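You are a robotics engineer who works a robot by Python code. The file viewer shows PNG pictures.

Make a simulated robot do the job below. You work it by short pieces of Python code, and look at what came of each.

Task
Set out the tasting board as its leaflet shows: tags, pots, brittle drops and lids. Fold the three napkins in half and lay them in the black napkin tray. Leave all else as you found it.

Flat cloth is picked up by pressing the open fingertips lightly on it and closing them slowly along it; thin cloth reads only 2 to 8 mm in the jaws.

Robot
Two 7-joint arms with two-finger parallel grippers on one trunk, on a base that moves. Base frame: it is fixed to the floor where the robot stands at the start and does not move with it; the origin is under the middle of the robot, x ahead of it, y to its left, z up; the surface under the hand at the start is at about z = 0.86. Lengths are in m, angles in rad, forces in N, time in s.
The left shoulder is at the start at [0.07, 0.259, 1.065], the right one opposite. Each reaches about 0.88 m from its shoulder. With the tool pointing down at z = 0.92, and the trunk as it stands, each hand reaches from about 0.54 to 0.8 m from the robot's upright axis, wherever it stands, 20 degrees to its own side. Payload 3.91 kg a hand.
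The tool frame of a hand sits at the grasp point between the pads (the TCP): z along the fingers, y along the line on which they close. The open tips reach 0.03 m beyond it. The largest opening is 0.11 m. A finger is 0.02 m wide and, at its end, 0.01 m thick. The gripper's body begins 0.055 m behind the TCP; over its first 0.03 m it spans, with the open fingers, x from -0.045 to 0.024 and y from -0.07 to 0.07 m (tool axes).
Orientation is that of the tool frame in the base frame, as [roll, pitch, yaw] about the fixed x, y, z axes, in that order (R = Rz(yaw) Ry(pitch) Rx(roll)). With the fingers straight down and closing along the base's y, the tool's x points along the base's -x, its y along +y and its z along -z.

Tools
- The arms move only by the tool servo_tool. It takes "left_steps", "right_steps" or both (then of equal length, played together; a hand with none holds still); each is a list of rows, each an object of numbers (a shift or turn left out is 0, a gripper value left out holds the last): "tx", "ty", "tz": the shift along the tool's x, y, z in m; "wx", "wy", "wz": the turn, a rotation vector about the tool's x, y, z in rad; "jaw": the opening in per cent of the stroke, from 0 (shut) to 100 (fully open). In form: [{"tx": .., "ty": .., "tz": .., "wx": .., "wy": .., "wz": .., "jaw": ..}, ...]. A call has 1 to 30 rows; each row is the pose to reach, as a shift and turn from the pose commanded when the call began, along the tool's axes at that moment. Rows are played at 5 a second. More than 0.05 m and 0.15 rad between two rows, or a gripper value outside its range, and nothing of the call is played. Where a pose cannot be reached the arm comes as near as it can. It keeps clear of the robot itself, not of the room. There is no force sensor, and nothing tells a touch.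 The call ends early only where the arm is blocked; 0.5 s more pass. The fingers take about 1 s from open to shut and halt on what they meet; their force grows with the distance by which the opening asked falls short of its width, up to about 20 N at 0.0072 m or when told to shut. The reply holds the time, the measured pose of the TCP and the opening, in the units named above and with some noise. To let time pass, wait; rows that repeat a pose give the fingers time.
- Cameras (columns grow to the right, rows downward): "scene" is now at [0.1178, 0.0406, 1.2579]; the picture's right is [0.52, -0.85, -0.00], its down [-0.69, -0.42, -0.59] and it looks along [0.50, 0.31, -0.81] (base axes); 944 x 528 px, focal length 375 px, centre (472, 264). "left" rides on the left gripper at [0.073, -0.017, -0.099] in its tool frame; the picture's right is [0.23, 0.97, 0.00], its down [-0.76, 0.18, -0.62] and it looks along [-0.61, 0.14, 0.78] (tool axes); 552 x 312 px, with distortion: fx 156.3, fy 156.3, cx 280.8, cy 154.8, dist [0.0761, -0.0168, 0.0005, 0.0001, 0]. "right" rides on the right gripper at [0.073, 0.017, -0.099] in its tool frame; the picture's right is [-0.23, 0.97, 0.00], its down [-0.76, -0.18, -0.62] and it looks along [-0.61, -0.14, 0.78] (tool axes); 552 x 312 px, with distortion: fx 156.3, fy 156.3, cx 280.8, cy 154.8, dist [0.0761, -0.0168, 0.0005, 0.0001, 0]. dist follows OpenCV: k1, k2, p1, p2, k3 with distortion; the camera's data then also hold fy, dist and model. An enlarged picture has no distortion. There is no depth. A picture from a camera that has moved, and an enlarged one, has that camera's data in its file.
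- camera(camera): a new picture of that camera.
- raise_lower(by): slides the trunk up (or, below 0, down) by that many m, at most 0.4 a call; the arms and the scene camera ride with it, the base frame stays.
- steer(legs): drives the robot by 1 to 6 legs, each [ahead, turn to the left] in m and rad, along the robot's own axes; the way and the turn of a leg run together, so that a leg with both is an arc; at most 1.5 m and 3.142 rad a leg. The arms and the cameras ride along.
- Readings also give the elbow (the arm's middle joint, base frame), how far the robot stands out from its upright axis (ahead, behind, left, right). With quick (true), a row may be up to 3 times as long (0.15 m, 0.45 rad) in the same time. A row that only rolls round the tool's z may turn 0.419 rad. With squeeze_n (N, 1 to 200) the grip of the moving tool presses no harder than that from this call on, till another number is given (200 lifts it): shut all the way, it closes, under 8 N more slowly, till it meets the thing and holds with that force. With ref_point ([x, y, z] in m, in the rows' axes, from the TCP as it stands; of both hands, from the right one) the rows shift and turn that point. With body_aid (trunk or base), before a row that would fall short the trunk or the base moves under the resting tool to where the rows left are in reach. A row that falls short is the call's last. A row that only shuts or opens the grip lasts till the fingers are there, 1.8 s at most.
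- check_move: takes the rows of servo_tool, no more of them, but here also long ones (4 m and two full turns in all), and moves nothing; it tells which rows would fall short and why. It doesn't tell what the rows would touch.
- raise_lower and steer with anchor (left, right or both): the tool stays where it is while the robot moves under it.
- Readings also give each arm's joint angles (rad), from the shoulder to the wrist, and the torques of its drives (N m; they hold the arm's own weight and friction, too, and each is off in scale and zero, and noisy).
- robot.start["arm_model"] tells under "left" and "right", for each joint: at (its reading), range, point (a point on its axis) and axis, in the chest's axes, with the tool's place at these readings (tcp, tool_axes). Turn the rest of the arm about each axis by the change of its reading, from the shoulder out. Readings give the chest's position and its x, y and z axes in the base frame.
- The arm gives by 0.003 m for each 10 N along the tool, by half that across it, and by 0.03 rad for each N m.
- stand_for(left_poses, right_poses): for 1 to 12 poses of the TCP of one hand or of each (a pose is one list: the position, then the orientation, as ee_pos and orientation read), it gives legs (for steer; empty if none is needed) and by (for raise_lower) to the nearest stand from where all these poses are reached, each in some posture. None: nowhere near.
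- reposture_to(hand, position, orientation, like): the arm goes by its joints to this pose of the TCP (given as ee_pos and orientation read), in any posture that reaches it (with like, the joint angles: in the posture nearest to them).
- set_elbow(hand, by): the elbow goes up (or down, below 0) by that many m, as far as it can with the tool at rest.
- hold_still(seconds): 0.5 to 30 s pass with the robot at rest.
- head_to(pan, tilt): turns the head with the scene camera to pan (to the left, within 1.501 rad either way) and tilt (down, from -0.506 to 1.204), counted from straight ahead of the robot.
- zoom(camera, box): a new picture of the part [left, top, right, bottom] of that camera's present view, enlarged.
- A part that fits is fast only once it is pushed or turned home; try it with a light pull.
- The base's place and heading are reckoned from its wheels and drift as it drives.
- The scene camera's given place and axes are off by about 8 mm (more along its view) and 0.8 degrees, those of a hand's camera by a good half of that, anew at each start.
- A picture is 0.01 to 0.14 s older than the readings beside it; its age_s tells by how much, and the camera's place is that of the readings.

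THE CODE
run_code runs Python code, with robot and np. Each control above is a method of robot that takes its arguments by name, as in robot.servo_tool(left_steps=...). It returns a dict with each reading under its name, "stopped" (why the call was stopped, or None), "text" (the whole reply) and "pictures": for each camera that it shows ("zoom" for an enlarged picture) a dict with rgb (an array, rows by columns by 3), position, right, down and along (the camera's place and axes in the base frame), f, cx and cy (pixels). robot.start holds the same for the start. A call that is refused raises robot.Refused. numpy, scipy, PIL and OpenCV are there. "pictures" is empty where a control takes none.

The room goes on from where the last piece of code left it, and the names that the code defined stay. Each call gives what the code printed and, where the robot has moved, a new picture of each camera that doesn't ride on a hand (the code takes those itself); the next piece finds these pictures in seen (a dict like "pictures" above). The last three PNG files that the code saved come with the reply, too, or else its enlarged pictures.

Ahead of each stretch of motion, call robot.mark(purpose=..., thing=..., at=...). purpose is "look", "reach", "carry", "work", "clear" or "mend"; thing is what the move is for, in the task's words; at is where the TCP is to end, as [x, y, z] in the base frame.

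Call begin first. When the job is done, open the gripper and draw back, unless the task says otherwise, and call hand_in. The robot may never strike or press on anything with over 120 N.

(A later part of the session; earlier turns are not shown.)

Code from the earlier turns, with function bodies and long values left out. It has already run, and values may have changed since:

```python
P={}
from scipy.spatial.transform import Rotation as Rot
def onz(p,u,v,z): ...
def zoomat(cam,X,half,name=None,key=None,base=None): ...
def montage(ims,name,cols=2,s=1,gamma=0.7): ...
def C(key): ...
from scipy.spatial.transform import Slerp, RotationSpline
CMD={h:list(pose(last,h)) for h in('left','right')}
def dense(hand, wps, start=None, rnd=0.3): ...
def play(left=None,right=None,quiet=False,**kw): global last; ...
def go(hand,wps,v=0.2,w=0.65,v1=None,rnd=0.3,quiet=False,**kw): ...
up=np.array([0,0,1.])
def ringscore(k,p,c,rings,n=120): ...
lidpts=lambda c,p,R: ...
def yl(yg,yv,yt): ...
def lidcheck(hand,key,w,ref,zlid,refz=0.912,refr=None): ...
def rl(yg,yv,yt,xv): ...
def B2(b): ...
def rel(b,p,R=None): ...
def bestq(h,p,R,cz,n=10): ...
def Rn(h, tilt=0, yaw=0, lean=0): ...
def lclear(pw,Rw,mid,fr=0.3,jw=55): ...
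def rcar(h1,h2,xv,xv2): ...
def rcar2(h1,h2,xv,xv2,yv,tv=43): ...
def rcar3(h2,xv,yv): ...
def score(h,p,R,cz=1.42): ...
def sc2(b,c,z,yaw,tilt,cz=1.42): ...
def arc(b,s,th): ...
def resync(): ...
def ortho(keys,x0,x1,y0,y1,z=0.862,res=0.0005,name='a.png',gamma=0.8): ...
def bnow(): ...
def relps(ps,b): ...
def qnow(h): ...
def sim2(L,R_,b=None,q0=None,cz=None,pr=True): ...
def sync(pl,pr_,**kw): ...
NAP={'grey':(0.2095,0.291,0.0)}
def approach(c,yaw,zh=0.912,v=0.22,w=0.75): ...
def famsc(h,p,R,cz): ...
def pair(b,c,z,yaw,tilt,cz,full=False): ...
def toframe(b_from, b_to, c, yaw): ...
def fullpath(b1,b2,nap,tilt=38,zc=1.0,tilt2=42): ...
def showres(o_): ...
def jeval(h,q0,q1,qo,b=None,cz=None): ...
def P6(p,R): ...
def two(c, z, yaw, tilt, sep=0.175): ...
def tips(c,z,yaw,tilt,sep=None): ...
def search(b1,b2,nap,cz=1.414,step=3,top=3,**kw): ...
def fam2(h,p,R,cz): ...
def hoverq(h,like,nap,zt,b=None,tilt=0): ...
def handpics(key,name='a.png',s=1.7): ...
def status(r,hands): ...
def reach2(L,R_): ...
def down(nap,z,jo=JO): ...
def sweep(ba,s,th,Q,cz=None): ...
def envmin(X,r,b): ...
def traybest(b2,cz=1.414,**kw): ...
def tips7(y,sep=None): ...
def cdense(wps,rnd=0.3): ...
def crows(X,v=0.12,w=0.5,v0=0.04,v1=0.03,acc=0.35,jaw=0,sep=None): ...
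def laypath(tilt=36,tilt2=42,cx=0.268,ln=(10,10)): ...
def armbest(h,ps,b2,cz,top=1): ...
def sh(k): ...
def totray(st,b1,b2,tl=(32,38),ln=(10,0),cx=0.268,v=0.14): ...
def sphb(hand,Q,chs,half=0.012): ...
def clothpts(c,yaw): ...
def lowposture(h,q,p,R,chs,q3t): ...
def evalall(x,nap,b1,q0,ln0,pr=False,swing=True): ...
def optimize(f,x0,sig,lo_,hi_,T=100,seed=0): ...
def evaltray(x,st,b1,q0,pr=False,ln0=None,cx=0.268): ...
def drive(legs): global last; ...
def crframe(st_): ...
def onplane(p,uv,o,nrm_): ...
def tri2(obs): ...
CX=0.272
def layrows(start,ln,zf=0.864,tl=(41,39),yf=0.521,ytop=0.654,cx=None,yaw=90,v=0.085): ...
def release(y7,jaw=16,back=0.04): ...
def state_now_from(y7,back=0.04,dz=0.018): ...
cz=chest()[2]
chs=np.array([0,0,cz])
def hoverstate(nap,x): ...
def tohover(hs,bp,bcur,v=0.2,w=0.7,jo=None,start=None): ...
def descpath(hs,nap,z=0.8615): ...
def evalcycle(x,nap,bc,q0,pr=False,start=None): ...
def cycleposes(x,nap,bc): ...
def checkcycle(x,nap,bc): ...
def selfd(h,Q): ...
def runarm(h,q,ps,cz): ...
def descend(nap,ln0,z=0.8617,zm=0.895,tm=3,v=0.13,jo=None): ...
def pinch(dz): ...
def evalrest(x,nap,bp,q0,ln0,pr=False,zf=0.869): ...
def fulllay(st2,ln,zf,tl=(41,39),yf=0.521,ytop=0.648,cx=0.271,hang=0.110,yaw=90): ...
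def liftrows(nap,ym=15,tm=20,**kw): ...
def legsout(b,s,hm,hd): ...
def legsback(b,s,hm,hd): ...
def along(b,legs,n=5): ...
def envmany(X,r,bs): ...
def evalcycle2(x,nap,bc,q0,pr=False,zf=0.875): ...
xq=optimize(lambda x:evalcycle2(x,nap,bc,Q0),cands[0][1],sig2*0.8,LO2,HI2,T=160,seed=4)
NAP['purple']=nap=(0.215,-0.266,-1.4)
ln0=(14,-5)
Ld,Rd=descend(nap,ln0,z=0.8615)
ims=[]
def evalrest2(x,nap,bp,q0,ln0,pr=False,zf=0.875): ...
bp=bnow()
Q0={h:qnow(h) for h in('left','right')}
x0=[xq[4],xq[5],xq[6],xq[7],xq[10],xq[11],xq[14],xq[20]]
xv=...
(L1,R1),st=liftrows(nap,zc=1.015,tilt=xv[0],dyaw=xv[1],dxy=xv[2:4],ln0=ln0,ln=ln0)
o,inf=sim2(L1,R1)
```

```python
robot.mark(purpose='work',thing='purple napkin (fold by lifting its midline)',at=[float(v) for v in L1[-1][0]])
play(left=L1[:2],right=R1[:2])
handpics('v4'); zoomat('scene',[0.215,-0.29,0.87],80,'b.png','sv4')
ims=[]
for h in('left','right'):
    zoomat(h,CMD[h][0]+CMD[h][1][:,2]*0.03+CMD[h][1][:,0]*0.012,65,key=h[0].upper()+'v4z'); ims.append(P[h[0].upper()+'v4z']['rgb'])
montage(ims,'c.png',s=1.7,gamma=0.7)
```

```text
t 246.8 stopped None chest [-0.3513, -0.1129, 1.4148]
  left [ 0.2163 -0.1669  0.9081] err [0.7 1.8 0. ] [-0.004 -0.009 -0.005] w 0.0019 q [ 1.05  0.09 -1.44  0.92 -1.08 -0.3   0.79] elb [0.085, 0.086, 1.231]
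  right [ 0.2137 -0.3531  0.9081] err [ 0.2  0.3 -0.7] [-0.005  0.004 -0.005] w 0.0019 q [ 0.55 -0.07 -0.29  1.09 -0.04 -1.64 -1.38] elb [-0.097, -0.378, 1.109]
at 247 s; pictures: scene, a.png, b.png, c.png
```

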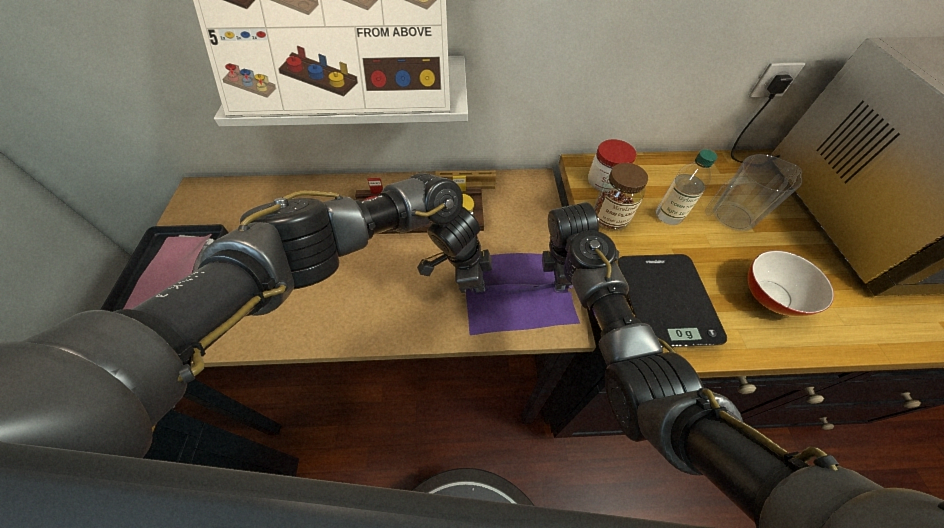

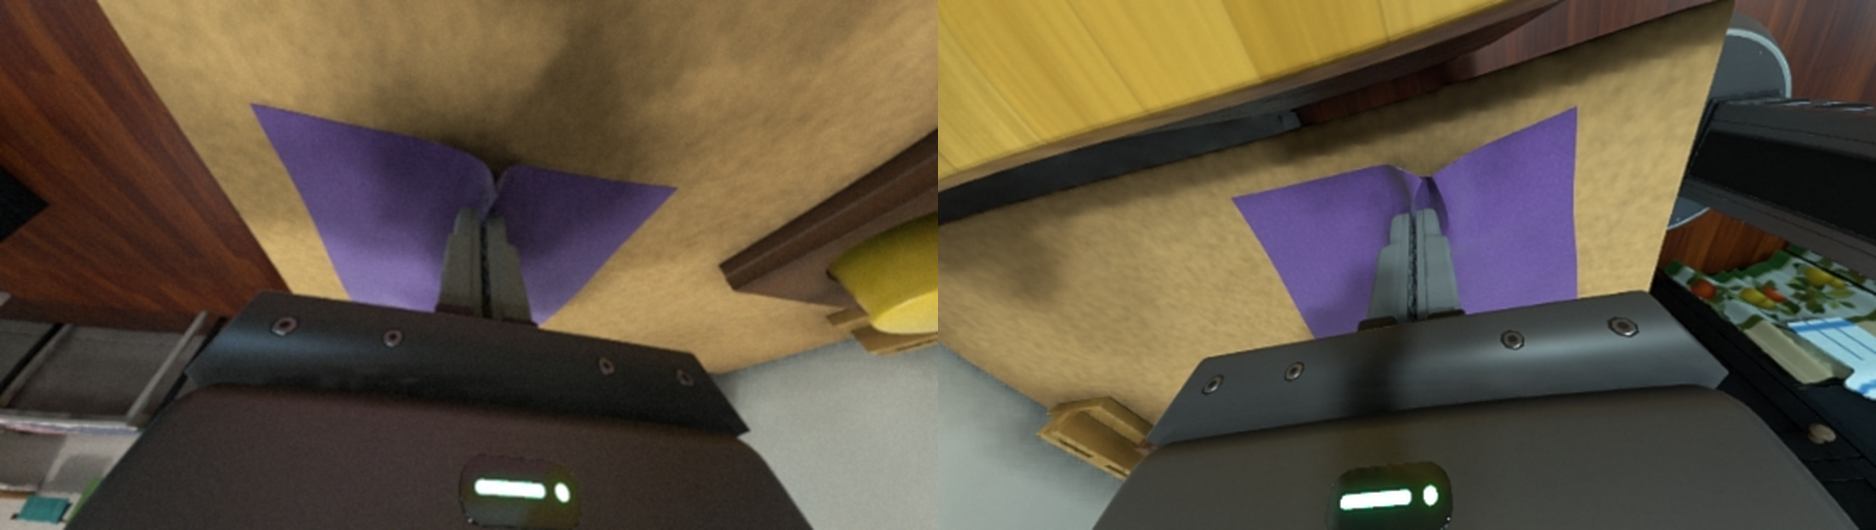

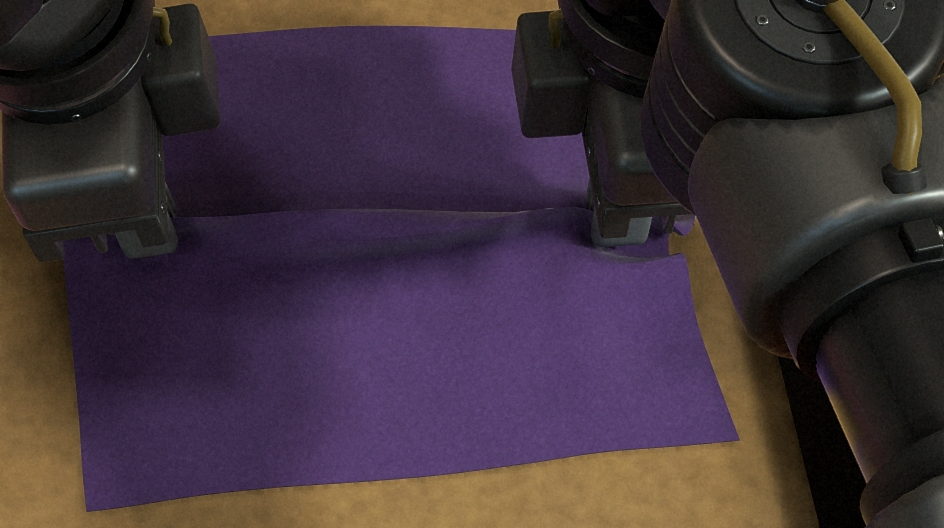

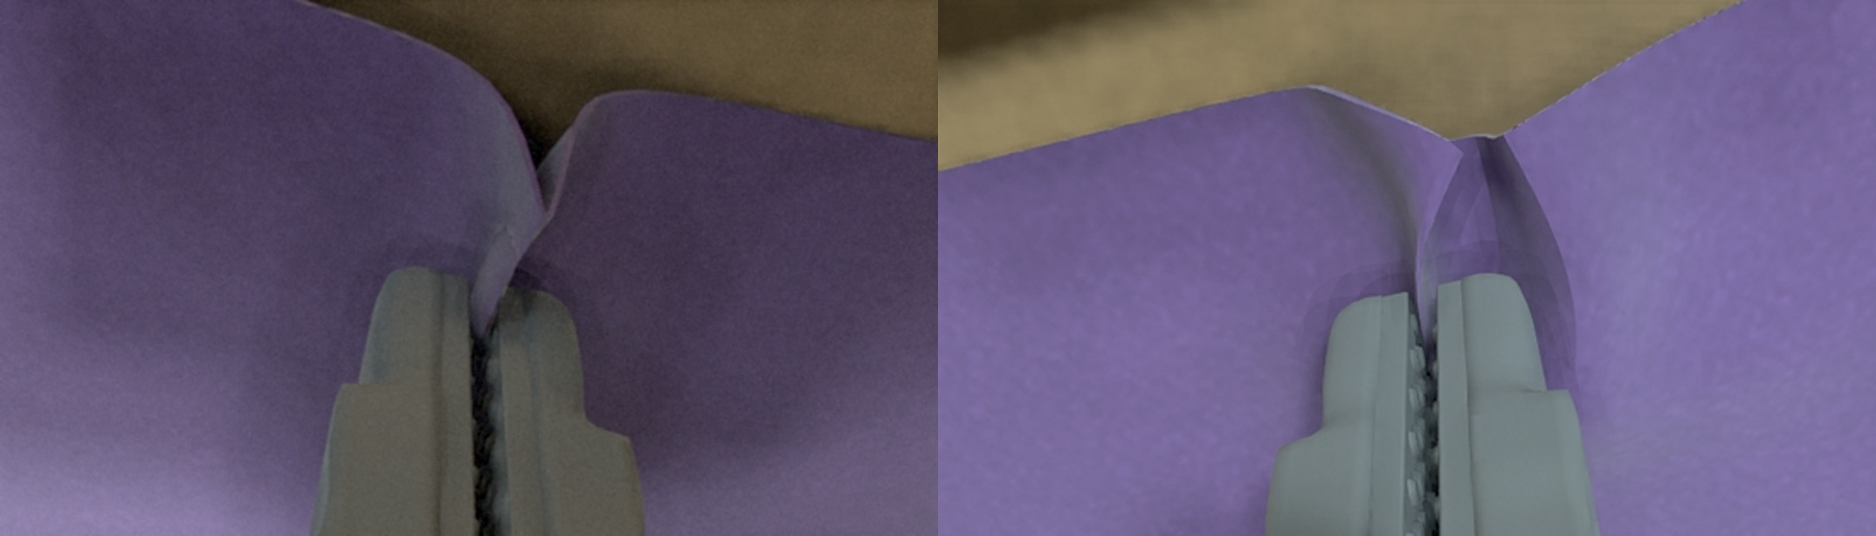

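```python
robot.mark(purpose='mend',thing='purple napkin (tuck at the right pinch)',at=[float(v) for v in Rd[-1][0]])
pl,Rl_=Ld[-1][:2]; pr_,Rr_=Rd[-1][:2]
Lm,Rm_=sync(dense('left',[(pl+0.002*up,Rl_,0)]),dense('right',[(pr_+0.0001*up,Rr_,0)]),v=0.04,v1=0.012)
js=list(np.linspace(0,52,9))[1:]
assert reach2(Lm,Rm_)
play(left=Lm,right=Rm_,quiet=True)
play(right=[(pr_+0.0001*up,Rr_,j) for j in js])
handpics('v5'); zoomat('scene',[0.215,-0.29,0.87],90,None,'sv5')
ortho(['sv5','Lv5','Rv5'],0.07,0.35,-0.42,-0.12,name='b.png')
ims=[]
for h in('left','right'):
    zoomat(h,CMD[h][0]+CMD[h][1][:,2]*0.03+CMD[h][1][:,0]*0.012,80,key=h[0].upper()+'v5z'); ims.append(P[h[0].upper()+'v5z']['rgb'])
montage(ims,'c.png',s=1.7,gamma=0.7)
```

```text
t 250.4 stopped None chest [-0.3523, -0.1126, 1.4148]
  right [ 0.2126 -0.3525  0.8917] err [-0.3  0.9  0.7] [ 0.     0.002 -0.005] w 0.0562 q [ 0.56 -0.08 -0.28  1.02 -0.04 -1.59 -1.37] elb [-0.093, -0.377, 1.111]
at 250 s; pictures: scene, a.png, b.png, c.png
```

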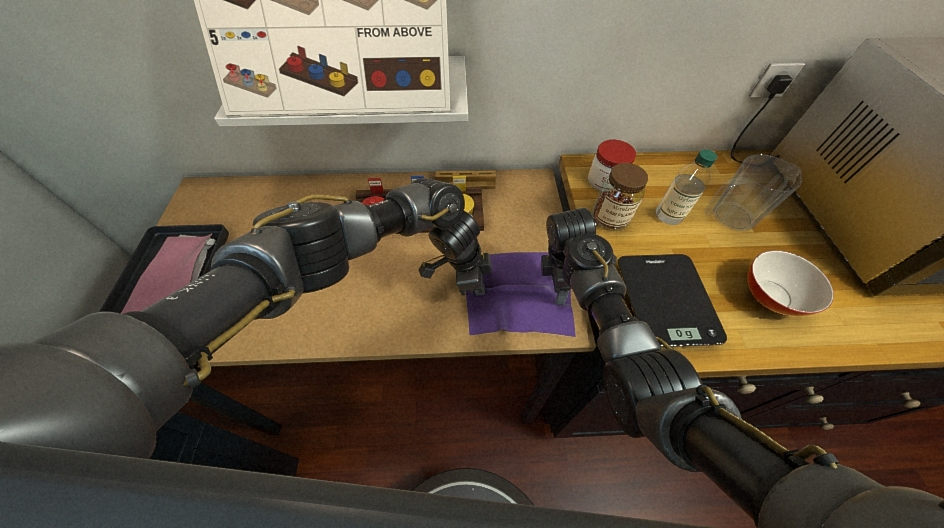

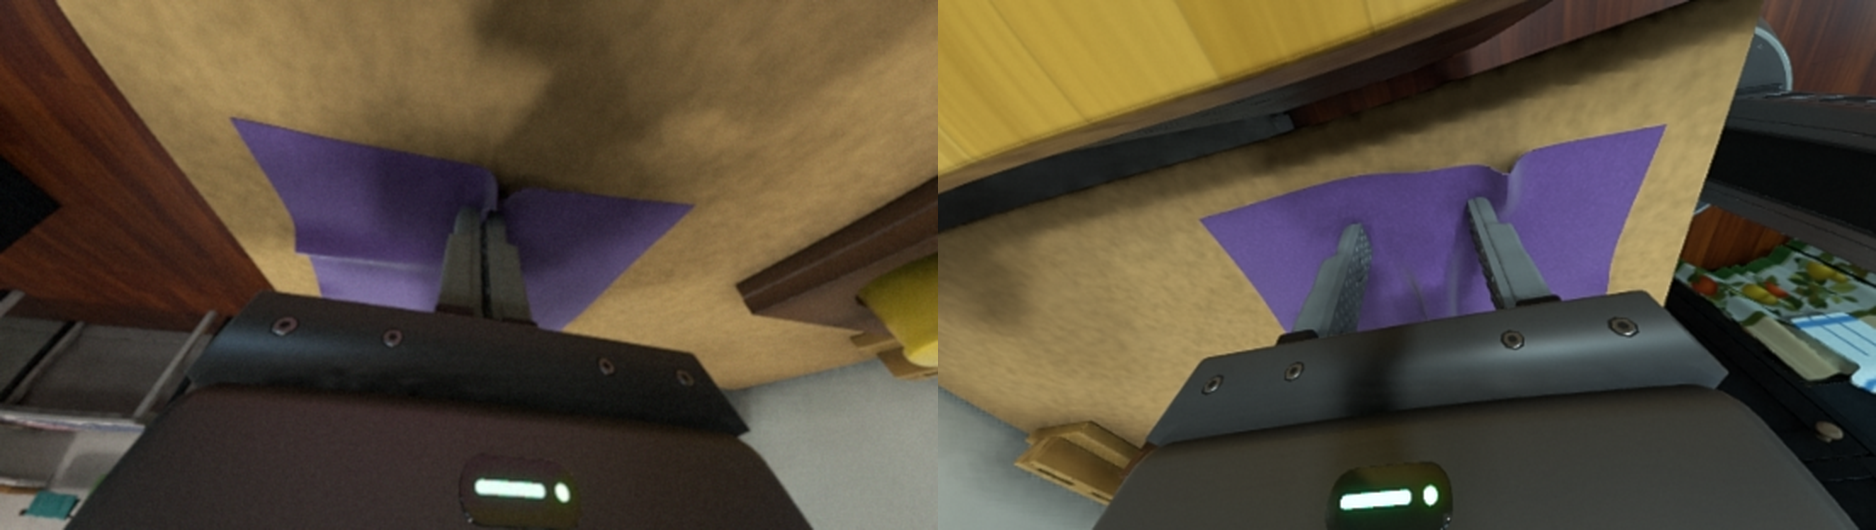

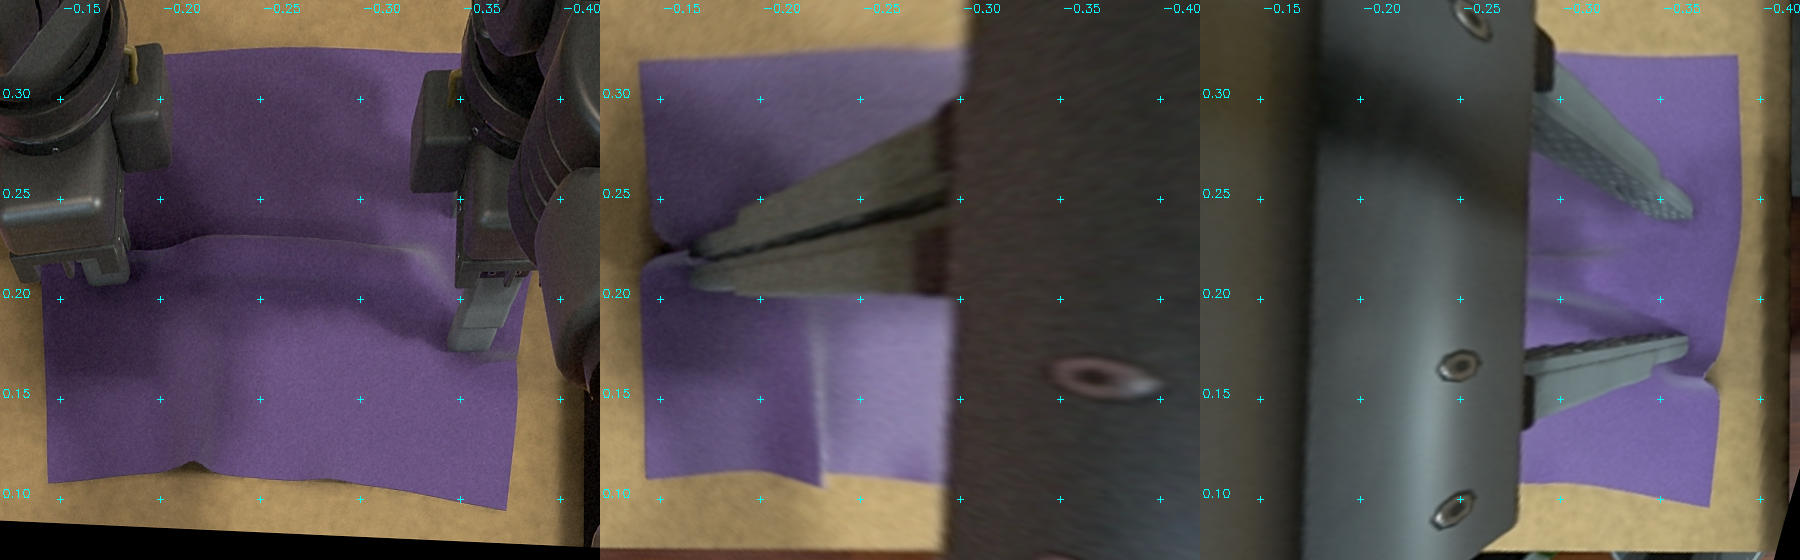

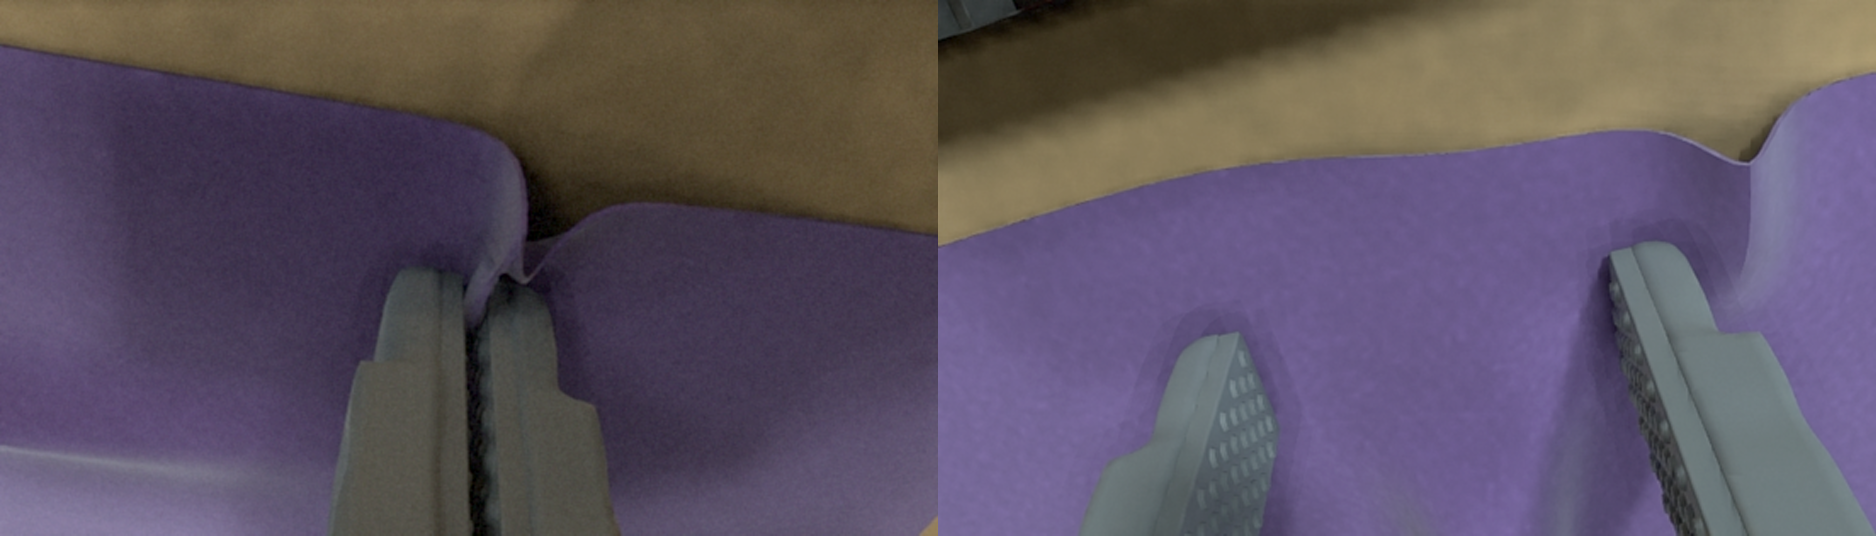

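```python
go('right',[(pr_+0.012*up,Rr_,52)],v=0.04)
handpics('v6'); zoomat('scene',[0.215,-0.29,0.87],90,'c.png','sv6')
ortho(['sv6','Lv6','Rv6'],0.07,0.35,-0.42,-0.12,name='b.png')
```

```text
t 251.2 stopped None chest [-0.3521, -0.1126, 1.4148]
  right [ 0.2126 -0.3523  0.9025] err [-0.3  1.1 -0.4] [ 0.     0.002 -0.005] w 0.057 q [ 0.56 -0.08 -0.28  1.06 -0.04 -1.63 -1.37] elb [-0.094, -0.377, 1.111]
at 251 s; pictures: scene, a.png, c.png, b.png
```

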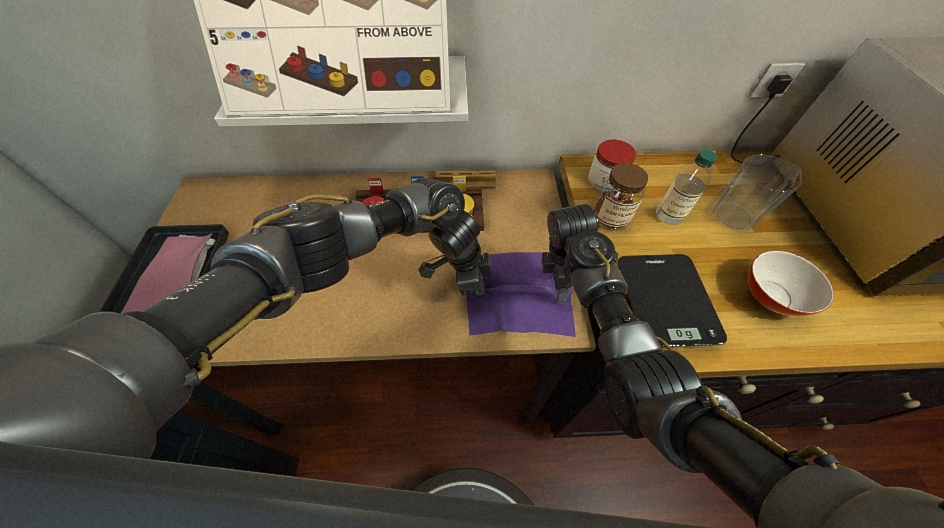

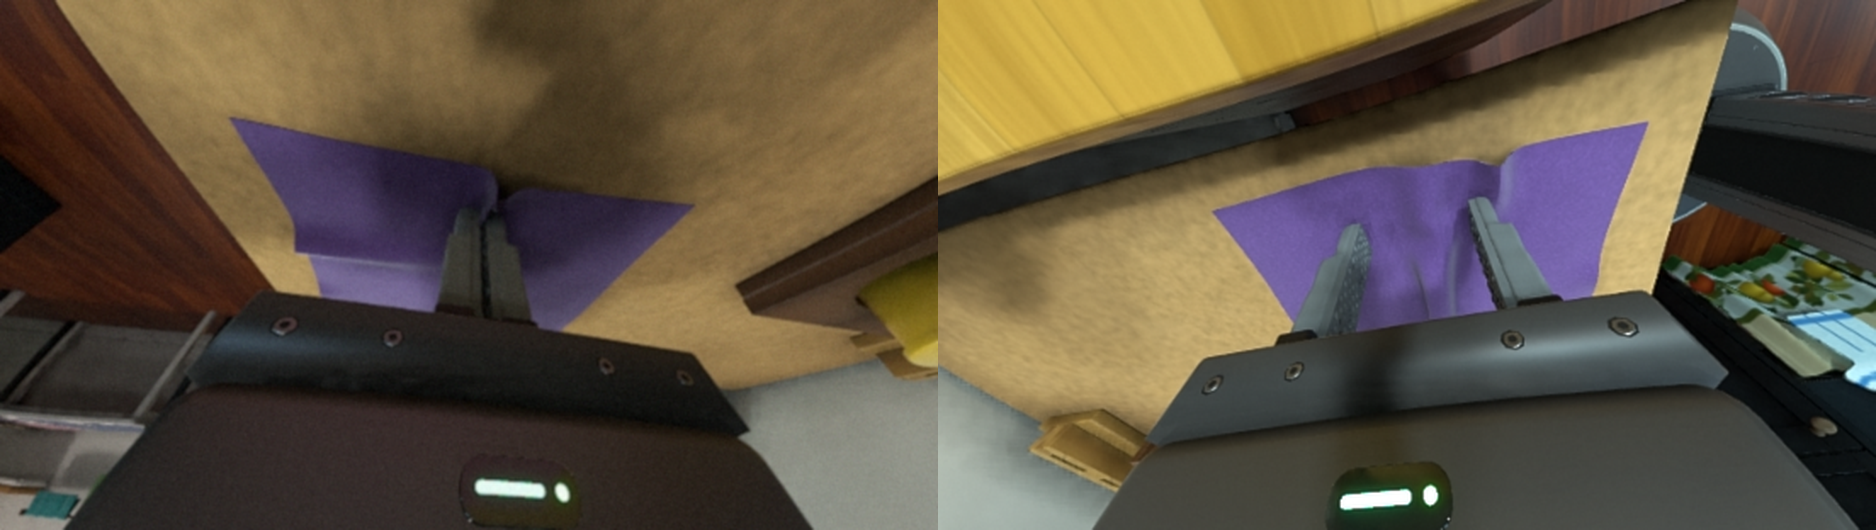

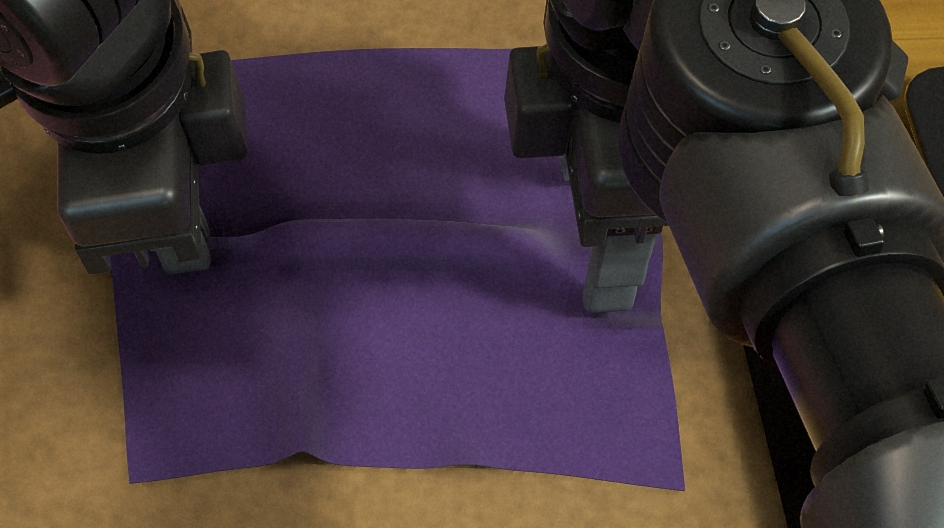

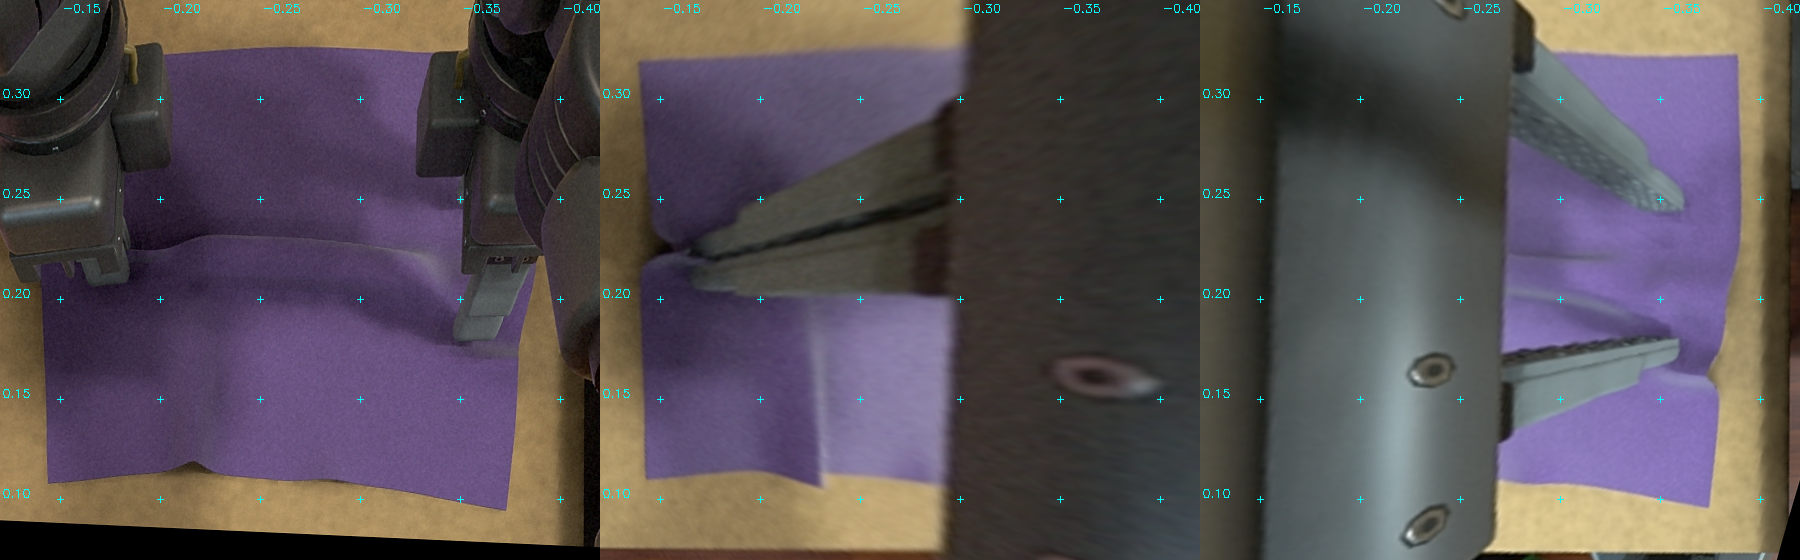

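```python
Rr2=Rn('right',-0.25,-4,-5); tp=np.array([0.2050,-0.3505,0.8612]); p2=tp-0.03*Rr2[:,2]; print(p2,pr_)
go('right',[(p2+0.008*up,Rr2,45),(p2,Rr2,45)],v=0.04,v1=0.012)
handpics('v7')
js=list(np.linspace(45,0,11))[1:]
play(right=[(p2+(0.0009 if i>=len(js)-1 else 0.0006 if i==len(js)-2 else 0.0003 if i==len(js)-3 else 0)*up,Rr2,j) for i,j in enumerate(js)])
handpics('v8'); zoomat('scene',[0.215,-0.29,0.87],90,None,'sv8')
ortho(['sv8','Lv8','Rv8'],0.07,0.35,-0.42,-0.12,name='b.png')
ims=[]
for h in('left','right'):
    zoomat(h,CMD[h][0]+CMD[h][1][:,2]*0.03+CMD[h][1][:,0]*0.012,65,key=h[0].upper()+'v8z'); ims.append(P[h[0].upper()+'v8z']['rgb'])
montage(ims,'c.png',s=1.7,gamma=0.7)
```

```text
[ 0.2053 -0.3479  0.8911] [ 0.2129 -0.3534  0.8909]
t 252.2 stopped None chest [-0.3522, -0.1125, 1.4149]
  right [ 0.2052 -0.3473  0.8917] err [-0.1  0.6  0.6] [ 0.    -0.003 -0.006] w 0.0496 q [ 0.54 -0.08 -0.3   1.05 -0.02 -1.61 -1.33] elb [-0.1, -0.375, 1.106]
t 254.9 stopped None chest [-0.3518, -0.1126, 1.4148]
  right [ 0.2059 -0.3465  0.8919] err [ 0.6  1.4 -0.1] [-0.006  0.005 -0.006] w 0.0089 q [ 0.54 -0.08 -0.3   1.04 -0.02 -1.61 -1.33] elb [-0.098, -0.374, 1.108]
at 255 s; pictures: scene, a.png, b.png, c.png
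```

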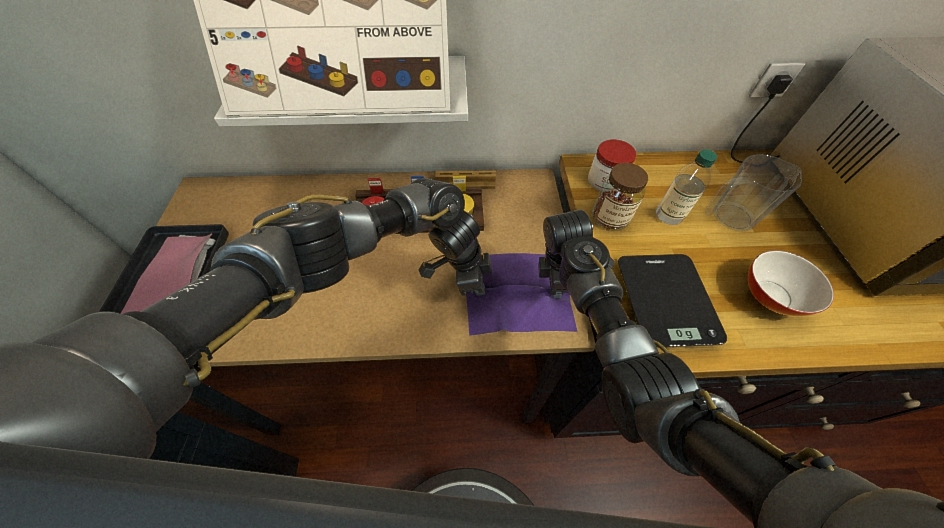

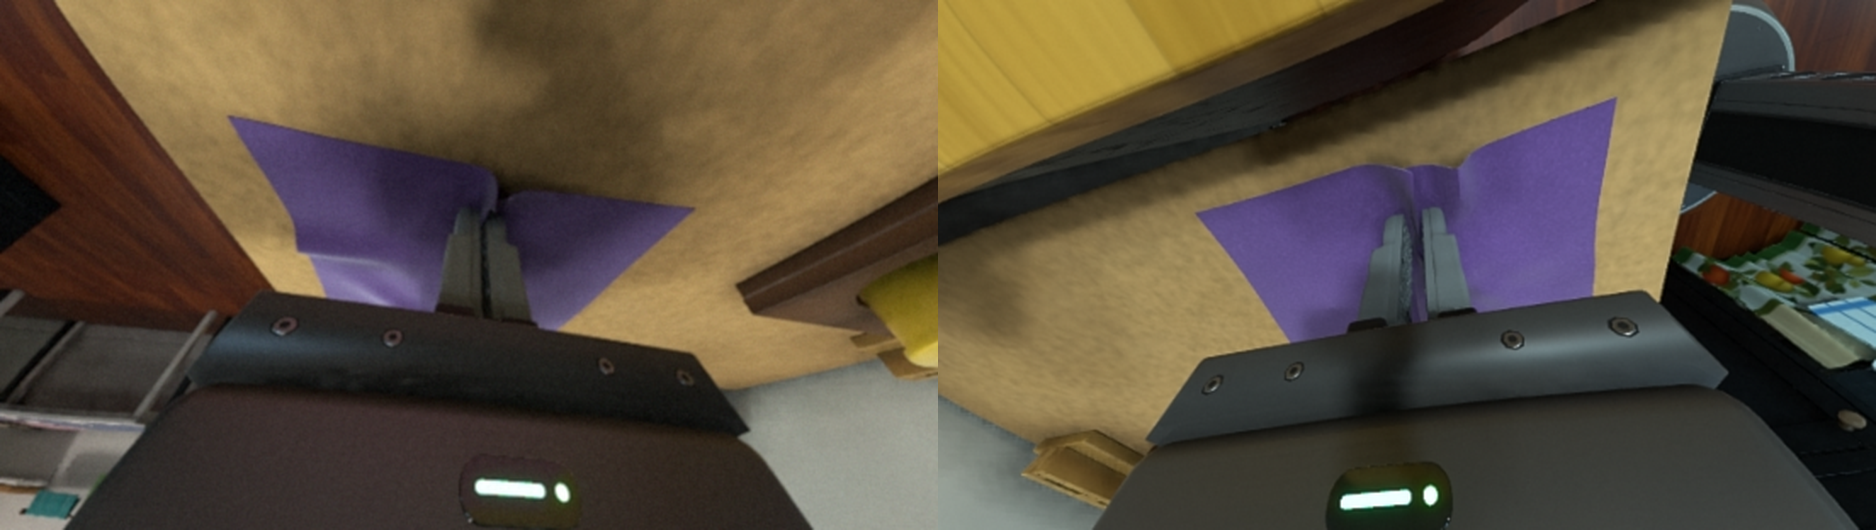

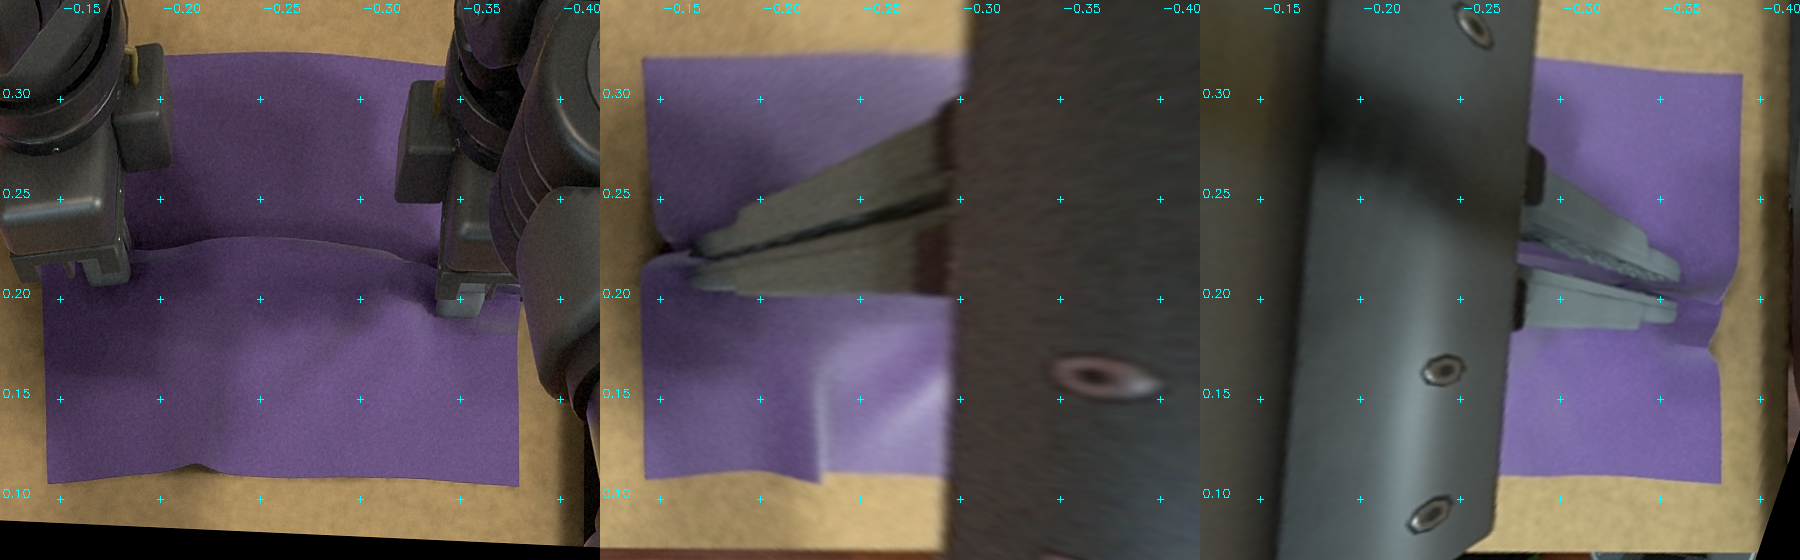

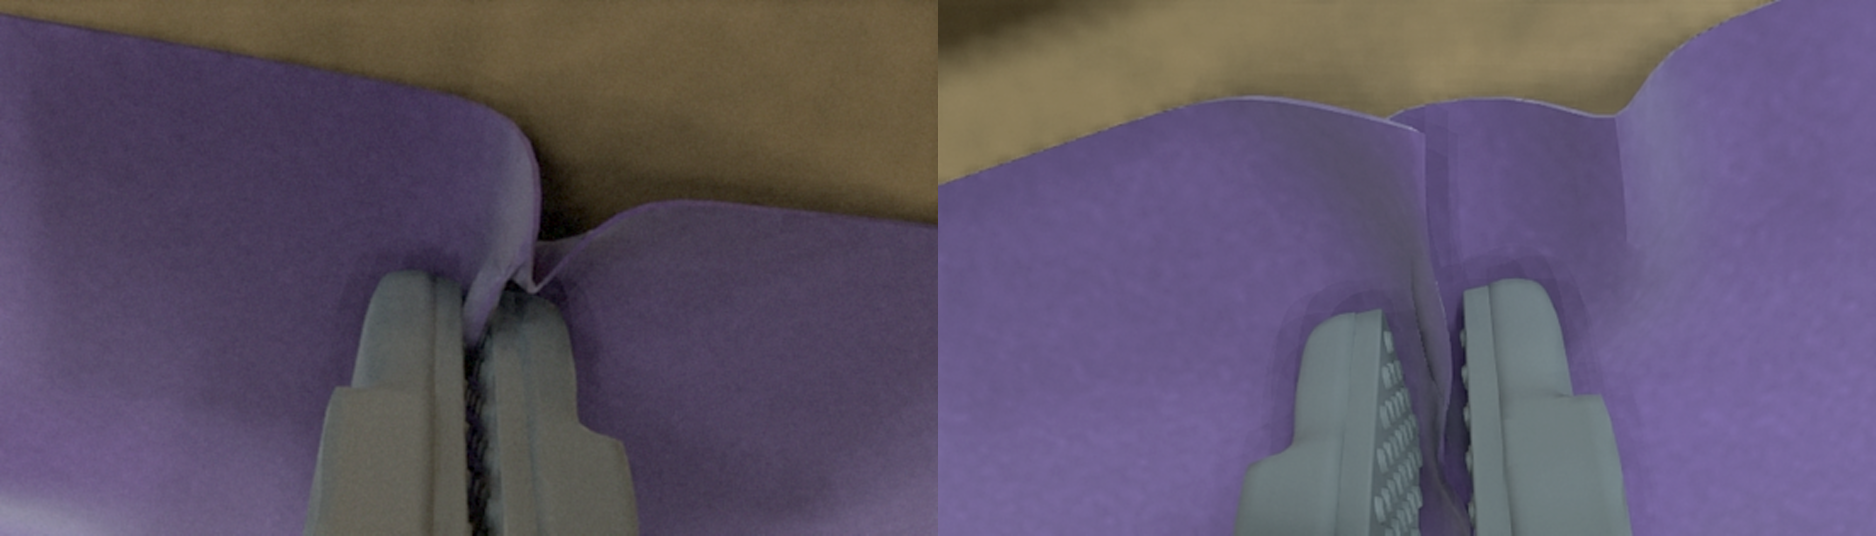

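```python
def blend(rows,h,n=4):
    p0,R0_=CMD[h]; T=tips7([nap[0],nap[1],0.8622,nap[2],0,*ln0])[h]; dp=p0-T[0]; dr=Rot.from_matrix(R0_@T[1].T).as_rotvec(); out=[]
    for i,(p,R,j) in enumerate(rows):
        f=max(0,1-i/n); out.append((p+dp*f,Rot.from_rotvec(dr*f).as_matrix()@R,j))
    return out
L2_,R2_=blend(L1,'left'),blend(R1,'right'); o,inf=sim2(L2_,R2_); assert inf['ok'] and reach2(L2_,R2_)
robot.mark(purpose='work',thing='purple napkin (fold by lifting its midline)',at=[float(v) for v in L1[-1][0]])
play(left=L2_[:4],right=R2_[:4])
handpics('v9'); zoomat('scene',[0.215,-0.28,0.88],85,'b.png','sv9')
ims=[]
for h in('left','right'):
    zoomat(h,CMD[h][0]+CMD[h][1][:,2]*0.04+CMD[h][1][:,0]*0.015,85,key=h[0].upper()+'v9z'); ims.append(P[h[0].upper()+'v9z']['rgb'])
montage(ims,'c.png',s=1.7,gamma=0.7)
```

```text
left ok 12 m 0.27(j5) body 0.253 {} jump 0.14 [ 1.13  0.42 -1.43  1.77 -1.09 -0.82  0.99]
right ok 12 m 0.19(j2) body 0.194 {'jars': 0.065, 'scale': 0.074} jump 0.13 [ 0.47  0.13 -0.7   1.77  0.03 -1.68 -0.93]
   arms apart 0.090
t 256.6 stopped None chest [-0.3518, -0.1125, 1.4152]
  left [ 0.2126 -0.1659  0.9435] err [-0.   2.4 -0.6] [-0.    -0.005 -0.005] w 0.0019 q [ 1.09  0.14 -1.43  1.12 -1.13 -0.39  0.93] elb [0.093, 0.108, 1.243]
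  right [ 0.2107 -0.3508  0.9437] err [-0.6  0.7 -0.7] [-0.005  0.001 -0.008] w 0.0019 q [ 0.51 -0.06 -0.29  1.26 -0.06 -1.72 -1.36] elb [-0.108, -0.382, 1.101]
at 257 s; pictures: scene, a.png, b.png, c.png
```

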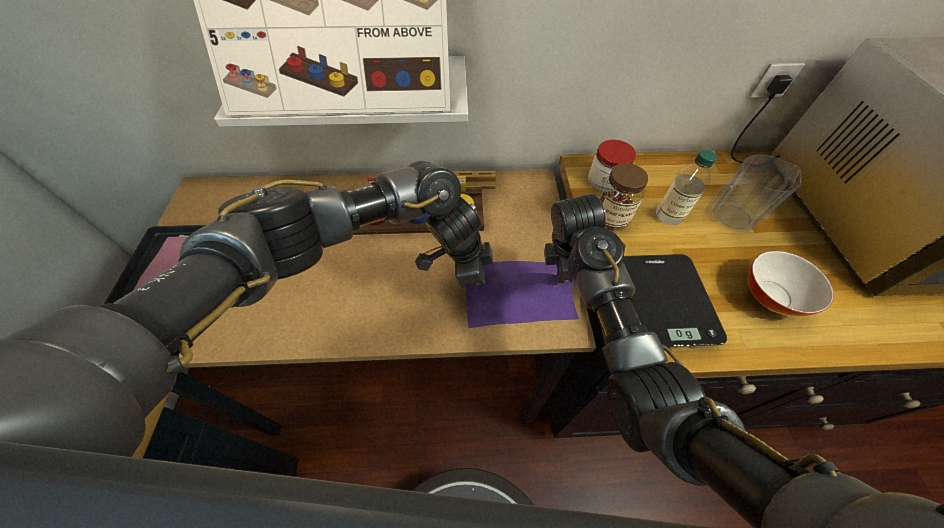

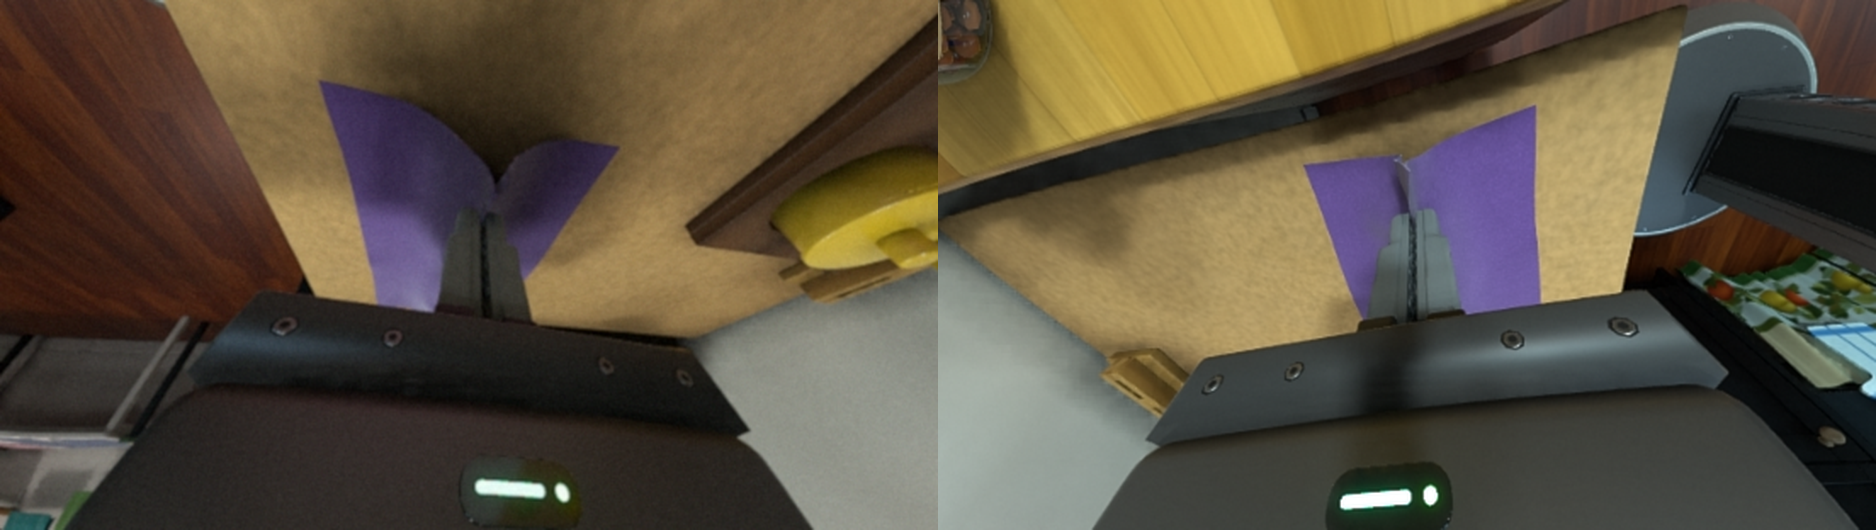

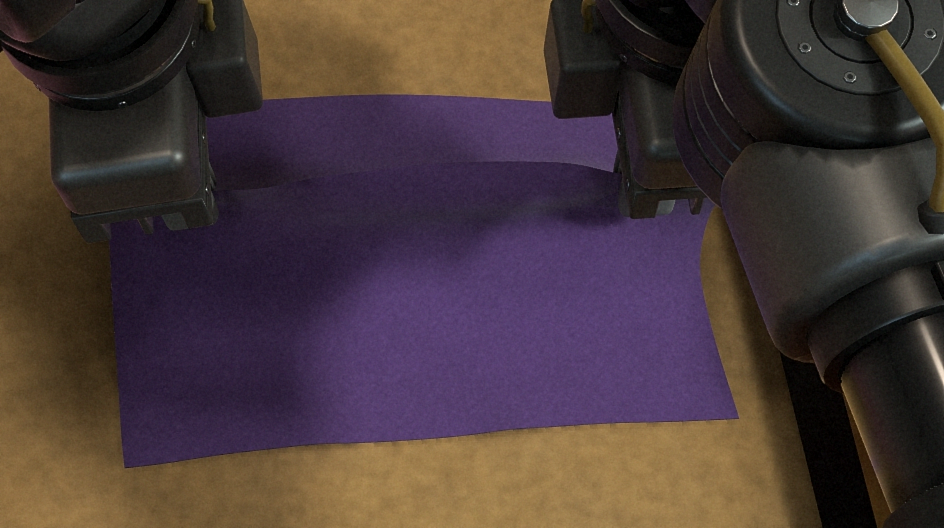

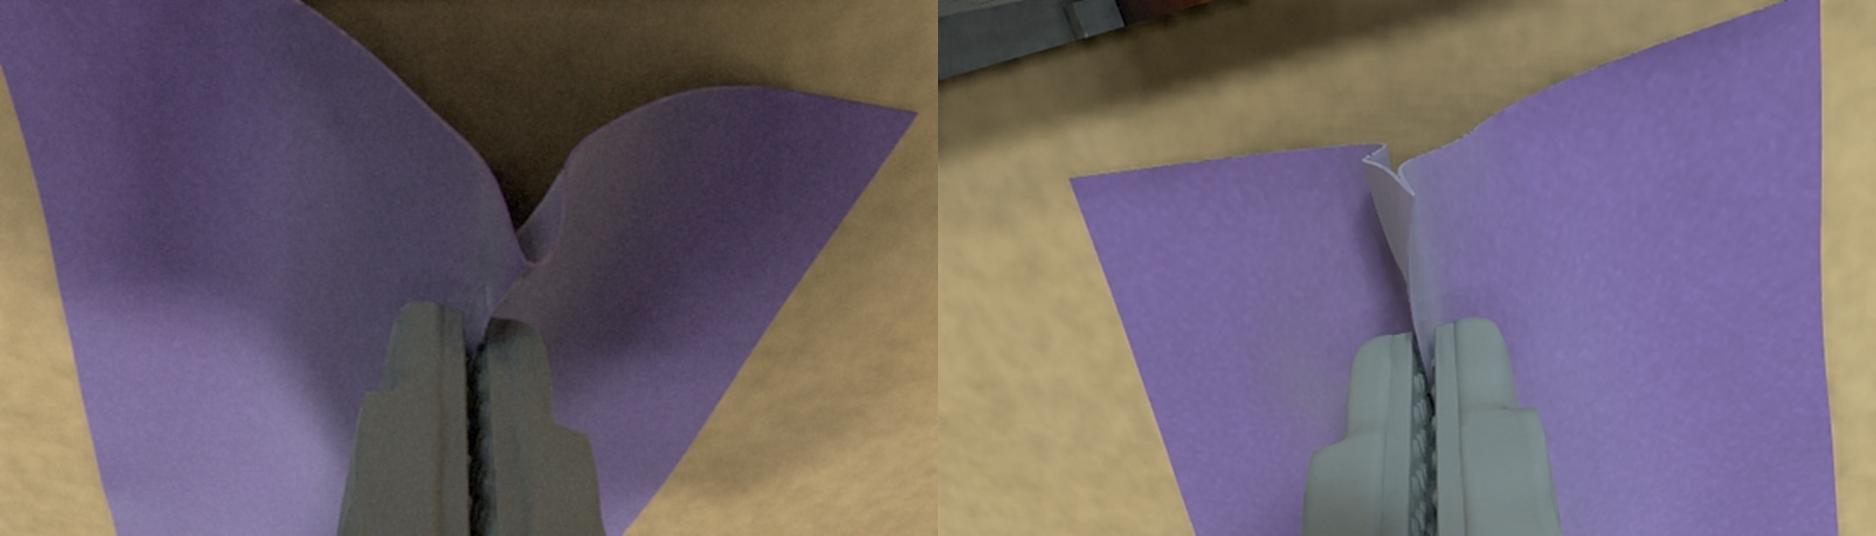

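```python
cl_,cr_=C('Lv9'),C('Rv9')
a=[onz(cl_,u/1.7,v/1.7,0.862) for u,v in((320,81),(619,147))]; b=[onz(cr_,(u-938)/1.7,v/1.7,0.862) for u,v in((1536,106),(1304,165))]
print(np.round(a,4),np.round(b,4))
for h,cs_ in(('left',a),('right',b)):
    tp=CMD[h][0]+0.03*CMD[h][1][:,2]; print(h,'near %.4f far %.4f'%(tp[0]-cs_[0][0],cs_[1][0]-tp[0]))
```

```text
[[ 0.1281 -0.1418  0.862 ]
 [ 0.3    -0.1409  0.862 ]] [[ 0.1373 -0.3897  0.862 ]
 [ 0.2872 -0.3914  0.862 ]]
left near 0.0867 far 0.0853
right near 0.0761 far 0.0738
at 257 s; pictures: none, as the robot has not moved
```

```python
c0=np.array([nap[0],nap[1],0.8622])
rest=(L2_[4:],R2_[4:])
# ease in from rest: put a half step first
Lr,Rr3=[[((CMD[h][0]+ps[0][0])/2-0.003*up,Slerp([0,1],Rot.from_matrix([CMD[h][1],ps[0][1]]))(0.4).as_matrix(),0)]+ps for h,ps in zip(('left','right'),rest)]
assert reach2(Lr,Rr3)
play(left=Lr,right=Rr3)
handpics('v10'); zoomat('scene',st[0]-0.05*up,110,'b.png','sv10')
ims=[]
for h in('left','right'):
    zoomat(h,CMD[h][0]+CMD[h][1][:,2]*0.03-0.04*up,110,key=h[0].upper()+'v10z'); ims.append(P[h[0].upper()+'v10z']['rgb'])
montage(ims,'c.png',s=1.7,gamma=0.7)
bp=bnow(); LB=legsback(bp,xv[4],xv[7],xv[5]); print(LB)
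for h in('left','right'):
    X,r=sphb(h,qnow(h)[None],chs)[2:]; print(h,'sweep %.3f'%envmany(X[0],r,along(bp,LB,12)))
cp=np.array([rel(bp,p) for p in clothpts(st[0],st[1])]); print('cloth %.3f'%envmany(cp,np.zeros(len(cp)),along(bp,LB,15)))
```

```text
t 258.8 stopped None chest [-0.3516, -0.1121, 1.4142]
  left [ 0.2158 -0.111   1.0397] err [-0.7  2.7 -0.3] [-0.007 -0.004 -0.004] w 0.0019 q [ 1.14  0.43 -1.46  1.78 -1.06 -0.82  1.  ] elb [0.097, 0.215, 1.269]
  right [ 0.1976 -0.2961  1.0406] err [ 0.9  1.2 -0.1] [-0.002  0.002 -0.005] w 0.0019 q [ 0.48  0.12 -0.69  1.77  0.   -1.69 -0.91] elb [-0.134, -0.435, 1.089]
[(0.0, np.float64(0.46200311529718113)), (np.float64(0.31210652584737064), np.float64(0.7300382262475766))]
left sweep 0.081
right sweep 0.064
cloth 0.054
at 259 s; pictures: scene, a.png, b.png, c.png
```

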